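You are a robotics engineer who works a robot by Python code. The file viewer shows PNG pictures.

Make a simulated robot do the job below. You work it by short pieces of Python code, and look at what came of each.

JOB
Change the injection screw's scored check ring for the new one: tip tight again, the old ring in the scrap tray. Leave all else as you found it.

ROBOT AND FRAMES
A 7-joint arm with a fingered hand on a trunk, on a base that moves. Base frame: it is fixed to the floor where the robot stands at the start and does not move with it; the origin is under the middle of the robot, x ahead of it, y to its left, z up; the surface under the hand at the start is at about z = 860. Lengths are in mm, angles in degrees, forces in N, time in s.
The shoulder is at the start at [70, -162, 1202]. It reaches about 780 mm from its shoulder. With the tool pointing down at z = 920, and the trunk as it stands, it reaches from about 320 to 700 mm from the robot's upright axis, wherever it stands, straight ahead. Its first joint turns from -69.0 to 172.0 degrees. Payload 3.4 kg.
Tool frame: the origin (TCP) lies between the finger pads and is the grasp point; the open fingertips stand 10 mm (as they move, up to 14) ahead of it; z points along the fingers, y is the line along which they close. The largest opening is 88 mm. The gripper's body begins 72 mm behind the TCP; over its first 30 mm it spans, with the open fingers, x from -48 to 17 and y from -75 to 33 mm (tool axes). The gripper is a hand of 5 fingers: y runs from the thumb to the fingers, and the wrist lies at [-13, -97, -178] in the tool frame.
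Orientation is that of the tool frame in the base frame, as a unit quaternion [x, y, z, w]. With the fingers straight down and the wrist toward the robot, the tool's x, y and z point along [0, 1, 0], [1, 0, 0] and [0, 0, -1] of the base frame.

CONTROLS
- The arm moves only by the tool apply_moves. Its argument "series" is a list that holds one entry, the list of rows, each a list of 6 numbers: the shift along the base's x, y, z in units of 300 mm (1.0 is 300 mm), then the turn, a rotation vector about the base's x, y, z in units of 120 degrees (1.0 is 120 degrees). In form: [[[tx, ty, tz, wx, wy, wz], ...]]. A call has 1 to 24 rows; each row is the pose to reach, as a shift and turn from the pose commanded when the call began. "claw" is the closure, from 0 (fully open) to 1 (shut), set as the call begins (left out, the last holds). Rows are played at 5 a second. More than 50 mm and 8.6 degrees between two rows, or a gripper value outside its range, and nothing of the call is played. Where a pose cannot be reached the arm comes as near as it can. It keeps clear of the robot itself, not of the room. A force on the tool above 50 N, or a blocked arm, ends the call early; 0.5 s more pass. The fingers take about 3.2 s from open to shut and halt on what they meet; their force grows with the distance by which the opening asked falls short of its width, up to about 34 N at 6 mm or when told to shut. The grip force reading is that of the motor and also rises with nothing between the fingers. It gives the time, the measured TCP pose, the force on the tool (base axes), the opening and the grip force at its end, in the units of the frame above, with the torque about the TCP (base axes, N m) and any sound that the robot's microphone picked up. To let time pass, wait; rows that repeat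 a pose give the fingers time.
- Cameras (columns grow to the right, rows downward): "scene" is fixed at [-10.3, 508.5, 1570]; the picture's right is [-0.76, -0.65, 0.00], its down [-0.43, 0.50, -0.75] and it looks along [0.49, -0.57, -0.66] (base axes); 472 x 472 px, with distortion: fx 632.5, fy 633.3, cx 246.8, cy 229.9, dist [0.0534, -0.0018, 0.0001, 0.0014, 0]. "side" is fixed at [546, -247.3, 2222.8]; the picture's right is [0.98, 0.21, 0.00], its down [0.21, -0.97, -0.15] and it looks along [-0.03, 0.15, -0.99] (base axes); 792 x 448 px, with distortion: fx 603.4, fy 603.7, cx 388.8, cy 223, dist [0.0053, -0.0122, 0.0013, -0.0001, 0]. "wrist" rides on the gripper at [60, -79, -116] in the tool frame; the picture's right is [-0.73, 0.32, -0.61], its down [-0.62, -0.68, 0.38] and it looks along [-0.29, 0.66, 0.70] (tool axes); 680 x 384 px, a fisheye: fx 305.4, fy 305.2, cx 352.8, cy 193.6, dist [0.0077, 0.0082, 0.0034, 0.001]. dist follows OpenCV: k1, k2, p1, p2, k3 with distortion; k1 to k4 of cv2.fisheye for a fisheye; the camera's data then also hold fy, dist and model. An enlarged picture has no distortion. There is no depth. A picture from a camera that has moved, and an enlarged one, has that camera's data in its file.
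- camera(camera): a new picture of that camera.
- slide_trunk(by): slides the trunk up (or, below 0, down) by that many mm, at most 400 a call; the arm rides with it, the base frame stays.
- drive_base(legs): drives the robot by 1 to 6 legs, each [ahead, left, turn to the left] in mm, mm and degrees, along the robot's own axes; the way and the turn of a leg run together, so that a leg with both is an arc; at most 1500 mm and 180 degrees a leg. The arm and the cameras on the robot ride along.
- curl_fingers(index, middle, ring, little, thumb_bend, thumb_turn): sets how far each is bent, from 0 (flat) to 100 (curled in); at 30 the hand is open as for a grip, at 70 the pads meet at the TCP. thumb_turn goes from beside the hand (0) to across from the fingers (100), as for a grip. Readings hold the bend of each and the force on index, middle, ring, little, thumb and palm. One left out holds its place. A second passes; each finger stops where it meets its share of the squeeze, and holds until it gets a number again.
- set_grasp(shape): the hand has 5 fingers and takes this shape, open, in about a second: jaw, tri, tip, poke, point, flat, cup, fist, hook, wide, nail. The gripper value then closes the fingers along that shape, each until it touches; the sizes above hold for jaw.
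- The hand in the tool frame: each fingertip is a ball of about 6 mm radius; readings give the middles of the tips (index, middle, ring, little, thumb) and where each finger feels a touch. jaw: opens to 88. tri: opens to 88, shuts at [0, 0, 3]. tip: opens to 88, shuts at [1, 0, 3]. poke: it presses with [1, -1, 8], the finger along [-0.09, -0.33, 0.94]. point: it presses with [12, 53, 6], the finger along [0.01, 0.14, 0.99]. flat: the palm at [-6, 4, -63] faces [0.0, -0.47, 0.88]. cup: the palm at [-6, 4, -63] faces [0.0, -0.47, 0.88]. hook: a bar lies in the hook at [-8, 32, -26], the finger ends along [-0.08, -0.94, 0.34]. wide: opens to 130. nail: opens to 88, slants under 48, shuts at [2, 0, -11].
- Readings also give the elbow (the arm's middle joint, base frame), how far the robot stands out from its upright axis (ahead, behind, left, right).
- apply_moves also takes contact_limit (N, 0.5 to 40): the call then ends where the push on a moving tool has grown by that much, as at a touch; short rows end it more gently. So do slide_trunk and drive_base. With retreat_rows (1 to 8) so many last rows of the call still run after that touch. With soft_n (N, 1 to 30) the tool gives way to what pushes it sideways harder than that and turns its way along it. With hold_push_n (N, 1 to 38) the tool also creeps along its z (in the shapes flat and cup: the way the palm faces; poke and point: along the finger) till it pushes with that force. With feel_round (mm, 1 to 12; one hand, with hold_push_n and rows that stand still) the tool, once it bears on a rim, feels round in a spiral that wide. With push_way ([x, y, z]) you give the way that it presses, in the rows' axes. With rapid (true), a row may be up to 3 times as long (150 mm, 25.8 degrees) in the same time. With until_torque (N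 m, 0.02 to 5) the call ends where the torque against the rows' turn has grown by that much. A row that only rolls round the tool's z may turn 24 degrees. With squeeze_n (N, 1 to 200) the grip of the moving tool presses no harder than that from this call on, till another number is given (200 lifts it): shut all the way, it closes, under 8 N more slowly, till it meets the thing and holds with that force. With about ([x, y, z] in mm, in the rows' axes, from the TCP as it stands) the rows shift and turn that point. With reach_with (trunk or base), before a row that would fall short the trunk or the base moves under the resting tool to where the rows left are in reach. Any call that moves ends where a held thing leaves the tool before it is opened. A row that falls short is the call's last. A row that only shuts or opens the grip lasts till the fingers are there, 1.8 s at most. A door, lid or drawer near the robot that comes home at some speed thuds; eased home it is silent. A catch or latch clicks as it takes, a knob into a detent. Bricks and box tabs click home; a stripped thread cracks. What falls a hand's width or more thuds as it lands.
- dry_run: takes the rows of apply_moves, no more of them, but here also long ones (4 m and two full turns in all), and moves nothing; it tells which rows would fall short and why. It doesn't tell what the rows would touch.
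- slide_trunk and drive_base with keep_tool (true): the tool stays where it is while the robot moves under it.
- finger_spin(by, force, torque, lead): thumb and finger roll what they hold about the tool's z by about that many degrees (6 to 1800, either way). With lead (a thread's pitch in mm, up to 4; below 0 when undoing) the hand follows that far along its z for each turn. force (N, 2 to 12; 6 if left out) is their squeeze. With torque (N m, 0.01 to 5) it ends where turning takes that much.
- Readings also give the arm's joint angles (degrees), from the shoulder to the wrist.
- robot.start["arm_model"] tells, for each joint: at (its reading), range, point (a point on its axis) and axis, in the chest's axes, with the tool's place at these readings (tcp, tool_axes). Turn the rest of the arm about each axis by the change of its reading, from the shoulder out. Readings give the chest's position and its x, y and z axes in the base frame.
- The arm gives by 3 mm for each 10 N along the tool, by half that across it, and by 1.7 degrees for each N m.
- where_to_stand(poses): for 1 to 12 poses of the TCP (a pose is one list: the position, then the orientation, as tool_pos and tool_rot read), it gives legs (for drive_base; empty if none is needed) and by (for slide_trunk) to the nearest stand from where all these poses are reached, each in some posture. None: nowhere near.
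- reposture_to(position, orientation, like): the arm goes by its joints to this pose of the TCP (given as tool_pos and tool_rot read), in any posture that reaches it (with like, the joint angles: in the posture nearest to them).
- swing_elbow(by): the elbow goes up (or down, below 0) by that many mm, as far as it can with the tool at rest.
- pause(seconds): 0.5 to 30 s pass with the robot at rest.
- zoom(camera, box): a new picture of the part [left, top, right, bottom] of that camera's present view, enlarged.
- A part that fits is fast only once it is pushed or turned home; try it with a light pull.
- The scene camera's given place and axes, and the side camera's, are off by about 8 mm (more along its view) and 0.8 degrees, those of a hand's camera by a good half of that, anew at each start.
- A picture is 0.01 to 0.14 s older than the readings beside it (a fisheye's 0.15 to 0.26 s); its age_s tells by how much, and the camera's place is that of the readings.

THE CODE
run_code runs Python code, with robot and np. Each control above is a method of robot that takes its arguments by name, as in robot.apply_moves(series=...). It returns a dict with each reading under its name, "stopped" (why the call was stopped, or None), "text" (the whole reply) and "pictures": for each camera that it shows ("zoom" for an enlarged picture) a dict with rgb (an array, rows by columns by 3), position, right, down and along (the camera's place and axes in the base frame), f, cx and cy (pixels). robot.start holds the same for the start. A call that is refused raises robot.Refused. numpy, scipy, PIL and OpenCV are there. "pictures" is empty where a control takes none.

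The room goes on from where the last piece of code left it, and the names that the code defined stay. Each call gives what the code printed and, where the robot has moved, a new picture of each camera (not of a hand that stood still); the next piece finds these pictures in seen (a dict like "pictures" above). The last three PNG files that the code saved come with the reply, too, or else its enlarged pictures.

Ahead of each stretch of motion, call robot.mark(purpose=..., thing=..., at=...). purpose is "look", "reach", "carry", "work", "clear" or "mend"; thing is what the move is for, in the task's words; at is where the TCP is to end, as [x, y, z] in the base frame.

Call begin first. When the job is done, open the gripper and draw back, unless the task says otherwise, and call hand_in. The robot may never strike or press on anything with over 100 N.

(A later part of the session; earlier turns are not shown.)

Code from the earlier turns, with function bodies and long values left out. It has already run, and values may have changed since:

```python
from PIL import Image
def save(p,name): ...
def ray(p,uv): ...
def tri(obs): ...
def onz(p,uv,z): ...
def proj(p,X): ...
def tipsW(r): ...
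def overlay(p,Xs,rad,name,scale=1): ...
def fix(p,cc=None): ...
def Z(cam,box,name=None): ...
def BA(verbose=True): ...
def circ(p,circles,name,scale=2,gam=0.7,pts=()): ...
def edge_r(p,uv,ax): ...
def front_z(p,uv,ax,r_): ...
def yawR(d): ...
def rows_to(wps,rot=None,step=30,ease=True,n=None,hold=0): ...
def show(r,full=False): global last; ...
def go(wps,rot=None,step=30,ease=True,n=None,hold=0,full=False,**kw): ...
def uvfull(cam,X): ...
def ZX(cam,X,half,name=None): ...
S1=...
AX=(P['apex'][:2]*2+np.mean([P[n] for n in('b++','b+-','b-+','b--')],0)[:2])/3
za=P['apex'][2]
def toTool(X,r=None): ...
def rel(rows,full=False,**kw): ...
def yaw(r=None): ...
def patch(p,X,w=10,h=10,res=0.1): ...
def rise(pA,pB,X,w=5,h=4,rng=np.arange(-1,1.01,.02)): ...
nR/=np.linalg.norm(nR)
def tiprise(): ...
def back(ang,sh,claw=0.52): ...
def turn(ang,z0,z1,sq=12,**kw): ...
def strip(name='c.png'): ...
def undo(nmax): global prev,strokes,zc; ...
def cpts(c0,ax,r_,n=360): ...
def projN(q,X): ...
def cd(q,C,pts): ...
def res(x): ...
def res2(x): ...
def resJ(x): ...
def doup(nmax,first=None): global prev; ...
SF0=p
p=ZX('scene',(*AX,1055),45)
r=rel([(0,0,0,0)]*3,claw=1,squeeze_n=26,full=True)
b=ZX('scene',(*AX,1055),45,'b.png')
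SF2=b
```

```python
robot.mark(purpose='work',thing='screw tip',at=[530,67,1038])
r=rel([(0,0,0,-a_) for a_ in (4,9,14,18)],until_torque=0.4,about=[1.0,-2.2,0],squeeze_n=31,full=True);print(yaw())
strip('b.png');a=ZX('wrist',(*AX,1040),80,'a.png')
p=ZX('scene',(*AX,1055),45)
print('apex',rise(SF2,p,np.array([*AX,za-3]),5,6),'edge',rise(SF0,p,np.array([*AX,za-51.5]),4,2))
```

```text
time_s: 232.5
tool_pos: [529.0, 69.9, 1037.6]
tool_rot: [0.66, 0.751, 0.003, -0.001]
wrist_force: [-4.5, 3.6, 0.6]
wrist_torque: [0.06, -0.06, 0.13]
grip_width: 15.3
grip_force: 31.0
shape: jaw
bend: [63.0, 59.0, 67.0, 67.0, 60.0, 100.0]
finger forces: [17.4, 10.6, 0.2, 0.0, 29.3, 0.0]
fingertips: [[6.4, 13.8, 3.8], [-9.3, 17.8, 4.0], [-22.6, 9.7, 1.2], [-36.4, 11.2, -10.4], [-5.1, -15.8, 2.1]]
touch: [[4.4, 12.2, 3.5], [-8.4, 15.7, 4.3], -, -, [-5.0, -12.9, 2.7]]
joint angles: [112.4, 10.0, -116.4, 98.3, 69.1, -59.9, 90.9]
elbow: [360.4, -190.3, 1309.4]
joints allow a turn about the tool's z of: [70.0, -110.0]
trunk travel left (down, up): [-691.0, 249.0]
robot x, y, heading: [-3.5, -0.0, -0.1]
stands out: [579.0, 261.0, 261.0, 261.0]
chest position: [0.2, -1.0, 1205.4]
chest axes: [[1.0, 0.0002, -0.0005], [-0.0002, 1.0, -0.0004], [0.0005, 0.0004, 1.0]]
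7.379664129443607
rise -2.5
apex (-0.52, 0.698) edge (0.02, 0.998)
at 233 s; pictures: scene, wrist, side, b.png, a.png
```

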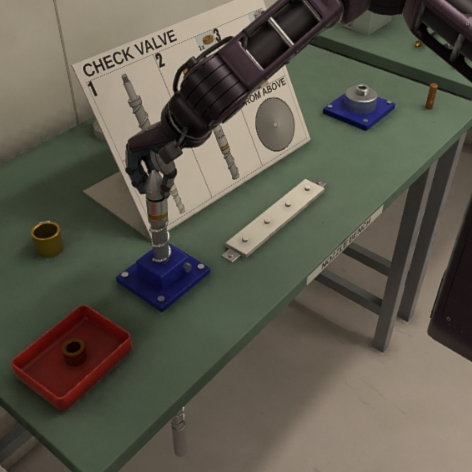

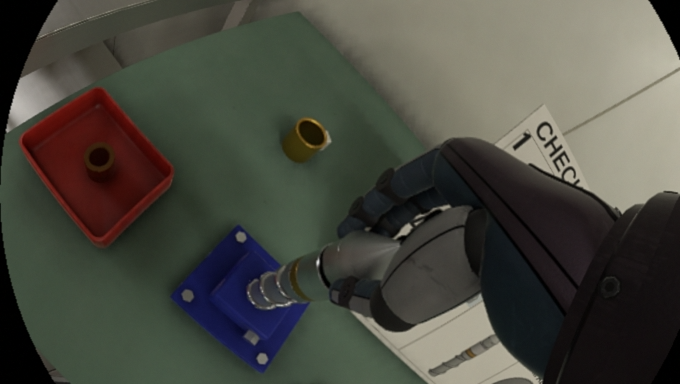

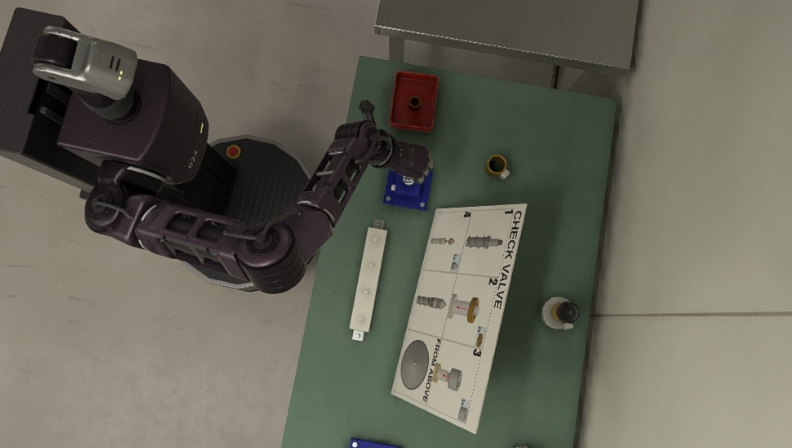

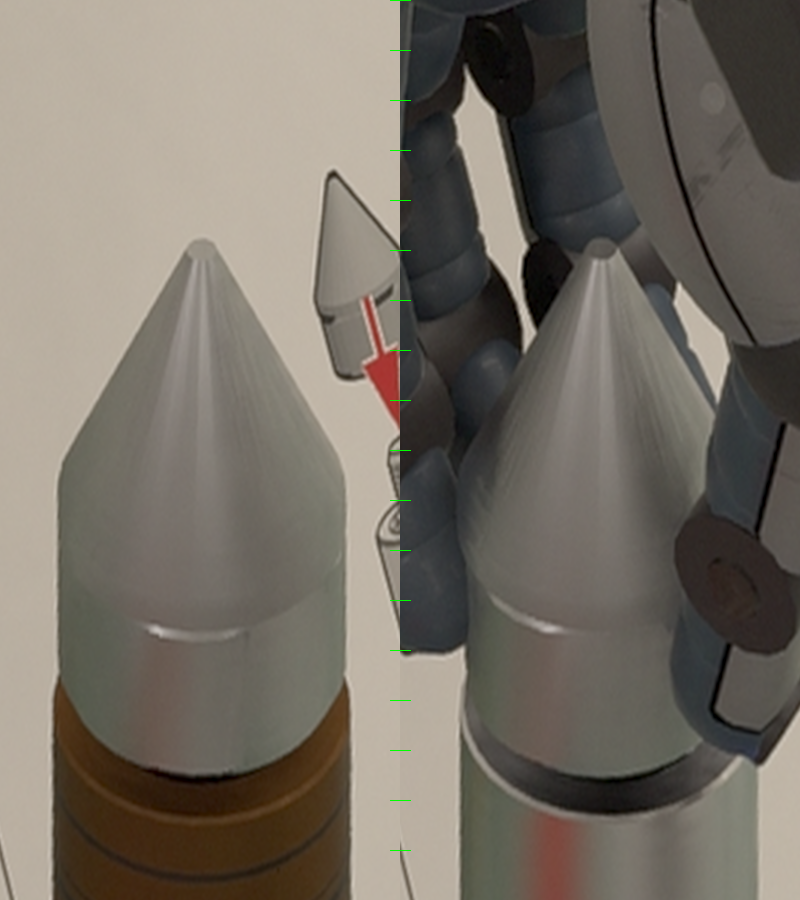

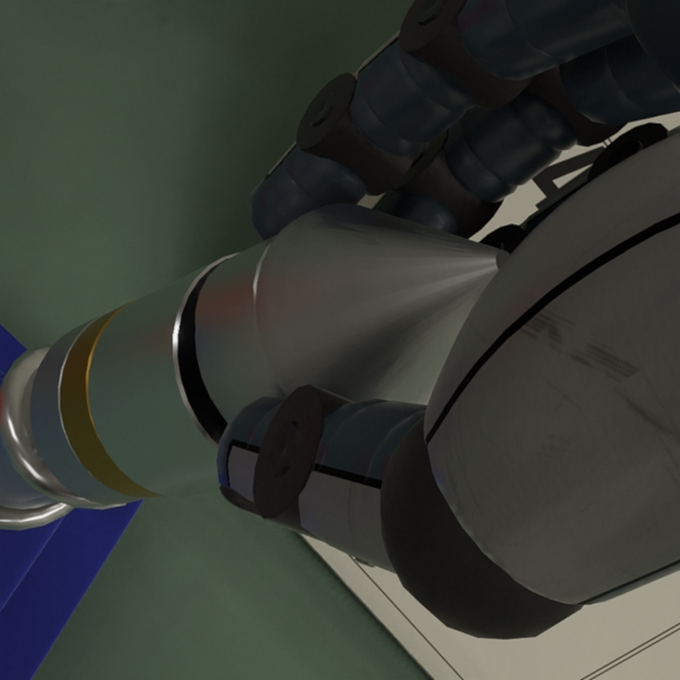

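```python
rows=[(0.1*u,-u,0,-u) for u in (1.5,3,4.5,6,7,8)]
r=rel(rows,until_torque=0.27,about=[1.6,-5.3,0],squeeze_n=34,full=True);print(yaw())
F=np.array(r['wrist_force']);d_=(np.array([530.4,65.6])-np.array(r['tool_pos'][:2]))/1000
print('torque about the screw',r['wrist_torque'][2]-(d_[0]*F[1]-d_[1]*F[0]))
strip('b.png');a=ZX('wrist',(*AX,1040),80,'a.png')
p=ZX('scene',(*AX,1055),45)
print('edge',rise(SF0,p,np.array([*AX,za-51.5])-nR*3,4,2))
```

```text
time_s: 234.6
tool_pos: [529.3, 69.0, 1037.2]
tool_rot: [0.695, 0.719, 0.004, -0.002]
wrist_force: [-1.1, 5.7, 1.0]
wrist_torque: [0.02, -0.04, 0.45]
grip_width: 14.4
grip_force: 34.2
shape: jaw
bend: [62.0, 60.0, 67.0, 67.0, 60.0, 100.0]
finger forces: [29.9, 12.5, 0.0, 0.1, 33.3, 0.1]
fingertips: [[6.1, 14.3, 2.9], [-8.5, 16.8, 3.8], [-22.6, 9.7, 1.2], [-36.4, 11.2, -10.4], [-2.4, -16.3, 1.8]]
touch: [[4.6, 13.3, 3.0], [-7.5, 13.1, 4.1], -, -, [-1.6, -12.7, 2.7]]
joint angles: [112.9, 8.4, -116.9, 97.8, 69.9, -62.6, 96.2]
elbow: [360.3, -182.2, 1314.3]
joints allow a turn about the tool's z of: [60.0, -120.0]
trunk travel left (down, up): [-692.0, 248.0]
robot x, y, heading: [-3.5, -0.1, -0.1]
stands out: [578.0, 261.0, 261.0, 261.0]
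chest position: [0.6, -0.9, 1205.7]
chest axes: [[1.0, -0.0004, -0.0008], [0.0004, 1.0, -0.0007], [0.0008, 0.0007, 1.0]]
stopped in row 6: the torque grew by the amount asked; the commanded pose is now the measured one
1.9440719518294356
torque about the screw 0.44746999999999987
rise 4.0
edge (-0.02, 0.993)
at 235 s; pictures: scene, wrist, side, b.png, a.png
```

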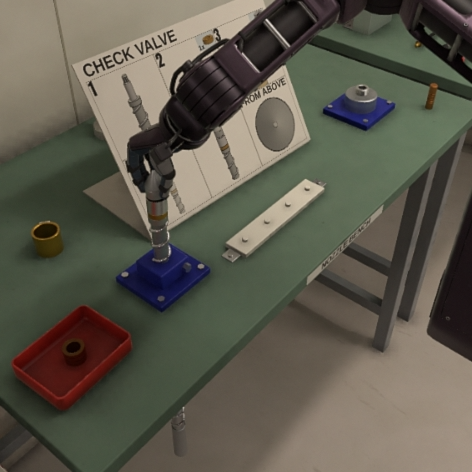

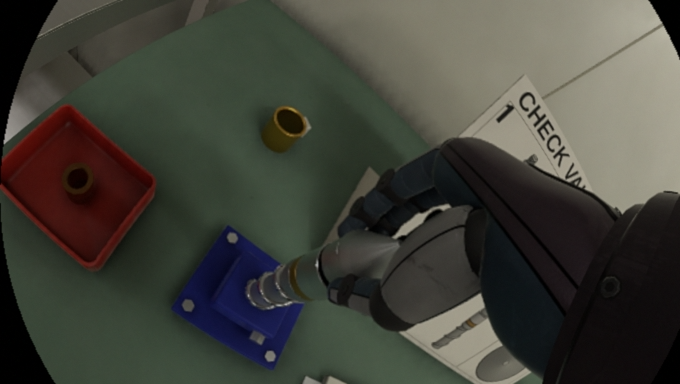

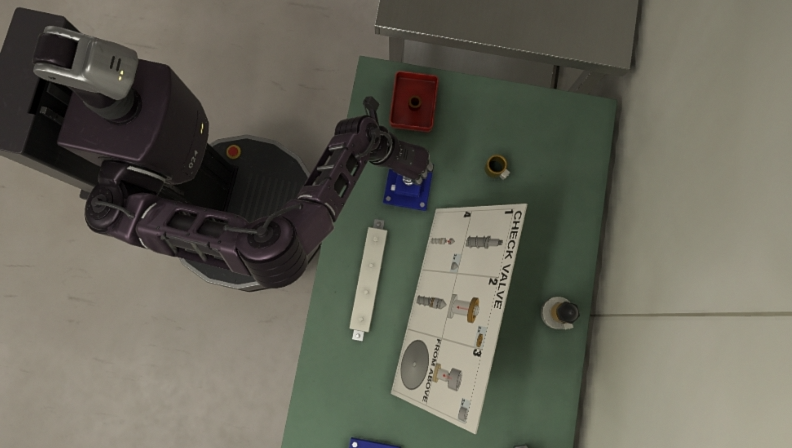

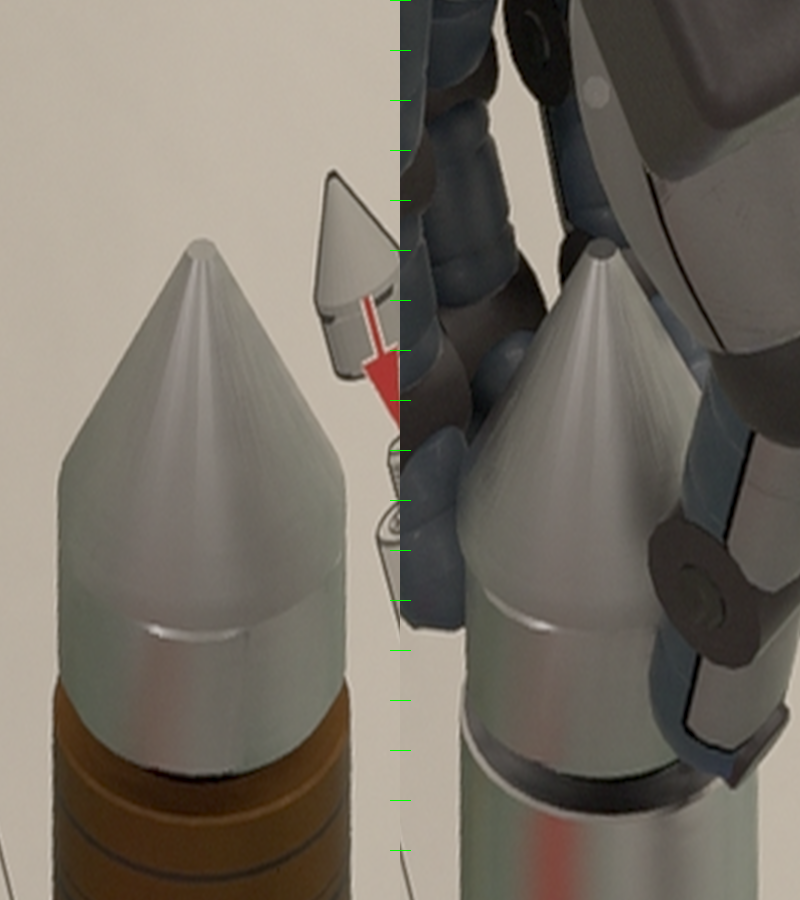

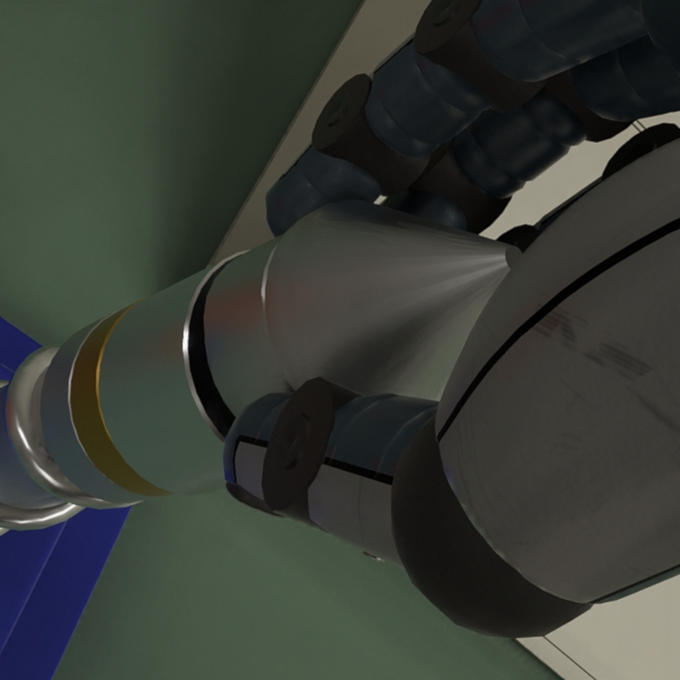

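```python
robot.mark(purpose='clear',thing='screw tip',at=[430,0,1140])
r=rel([(0,0,0,0),(0,0,6,0),(0,0,24,0),(0,0,52,0)],claw=0.4)
r=go([(520,62,1120),(430,0,1140)],yawR(0),n=7,claw=0)
strip('a.png')
p=ZX('scene',(*AX,1030),45,'b.png');print('apex',rise(S1['c'],p,np.array([*AX,za-3]),5,6))
d0=np.asarray(robot.start['pictures']['side']['rgb']).astype(float);d1=np.asarray(robot.camera(camera='side')['pictures']['side']['rgb']).astype(float)
Image.fromarray(np.clip(np.abs(d0-d1)*4,0,255).astype(np.uint8)).save('c.png')
```

```text
{'stopped': None, 'time_s': 237.5, 'tool_pos': [529.5, 65.4, 1089.0], 'tool_rot': [0.699, 0.715, 0.006, -0.004], 'wrist_force': [-0.3, -0.4, 0.5], 'wrist_torque': [0.0, 0.02, -0.01], 'grip_width': 52.3, 'grip_force': 0.1, 'finger forces': [0.1, 0.0, 0.0, 0.1, 0.0, 0.0]}
{'stopped': None, 'time_s': 239.4, 'tool_pos': [429.6, -0.3, 1140.2], 'tool_rot': [0.708, 0.706, -0.001, 0.0], 'wrist_force': [0.2, -0.7, 0.7], 'wrist_torque': [0.02, 0.02, 0.01], 'grip_width': 85.0, 'grip_force': 0.0, 'finger forces': [0.0, 0.0, 0.0, 0.1, 0.0, 0.0]}
rise 0.0
apex (-0.04, 0.994)
at 239 s; pictures: scene, wrist, side, a.png, b.png, c.png
```

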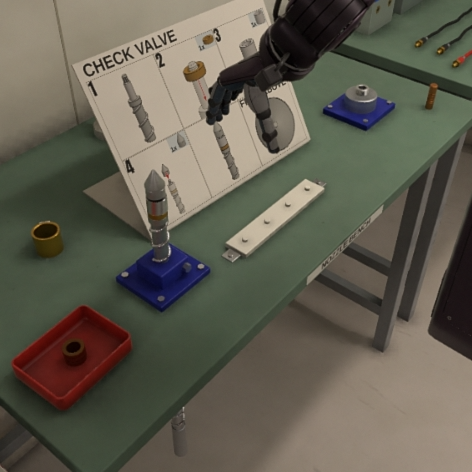

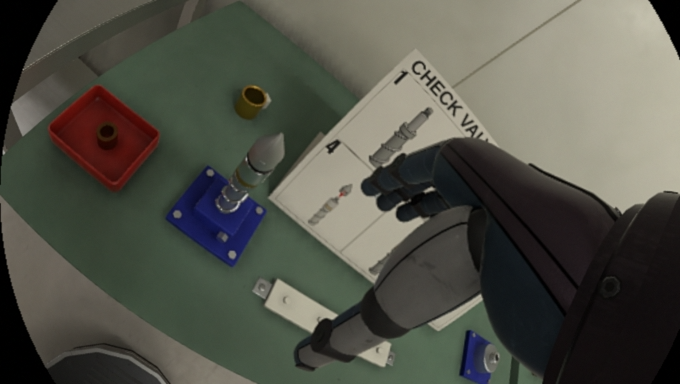

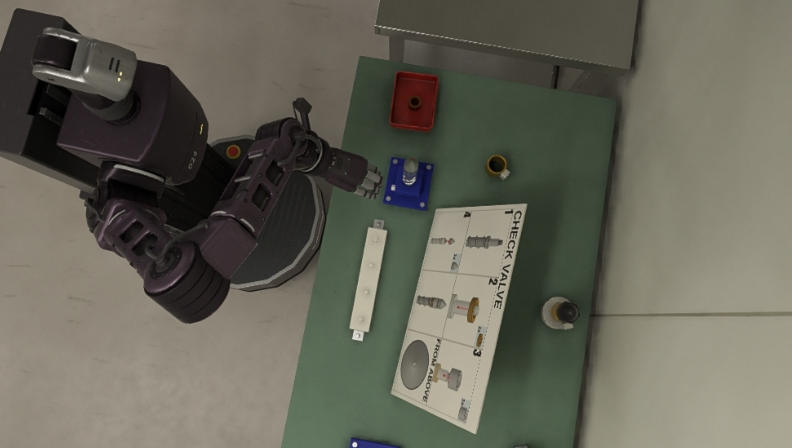

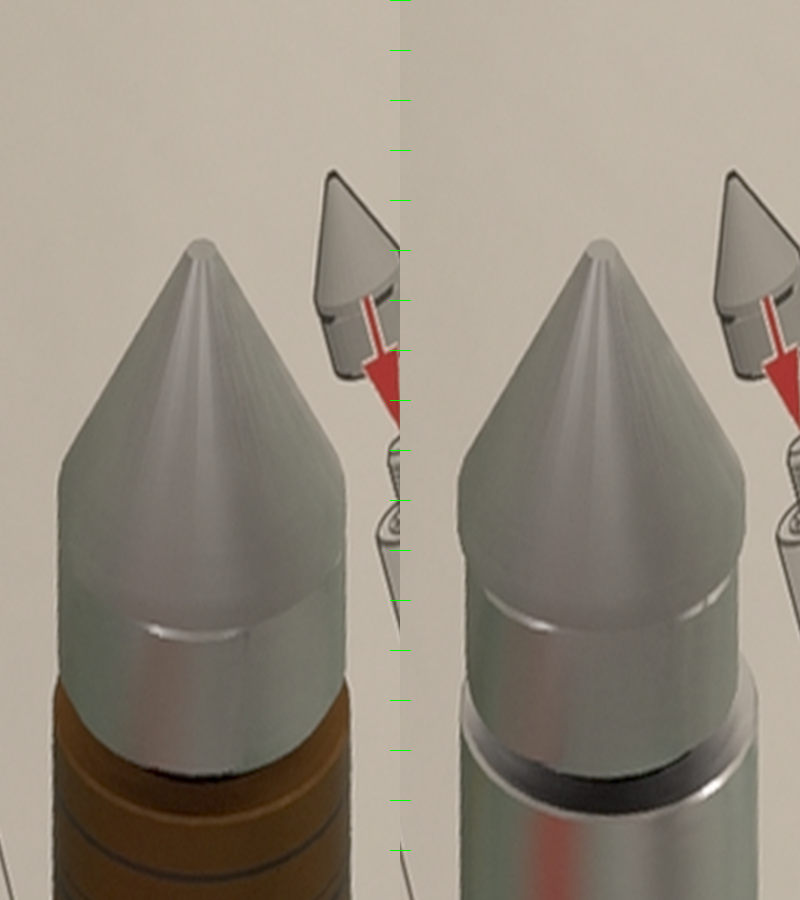

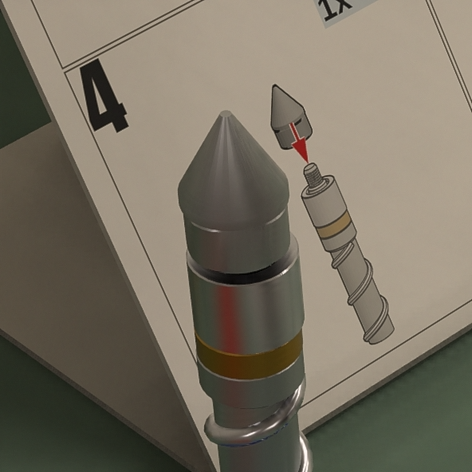

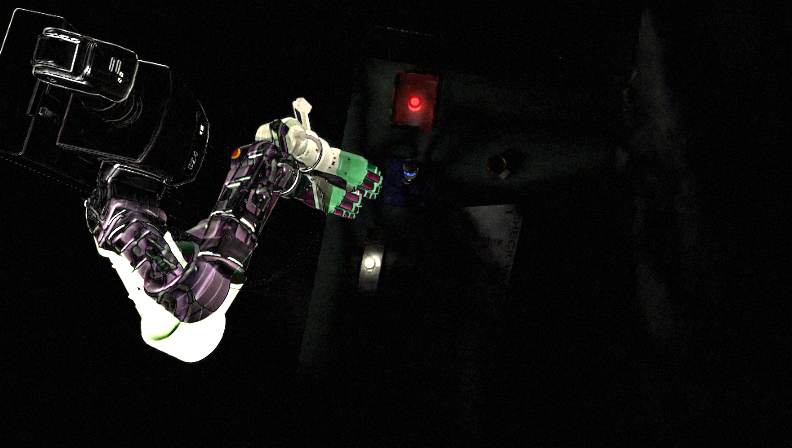

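Request:
hand_in()

```text
Handed in.
```

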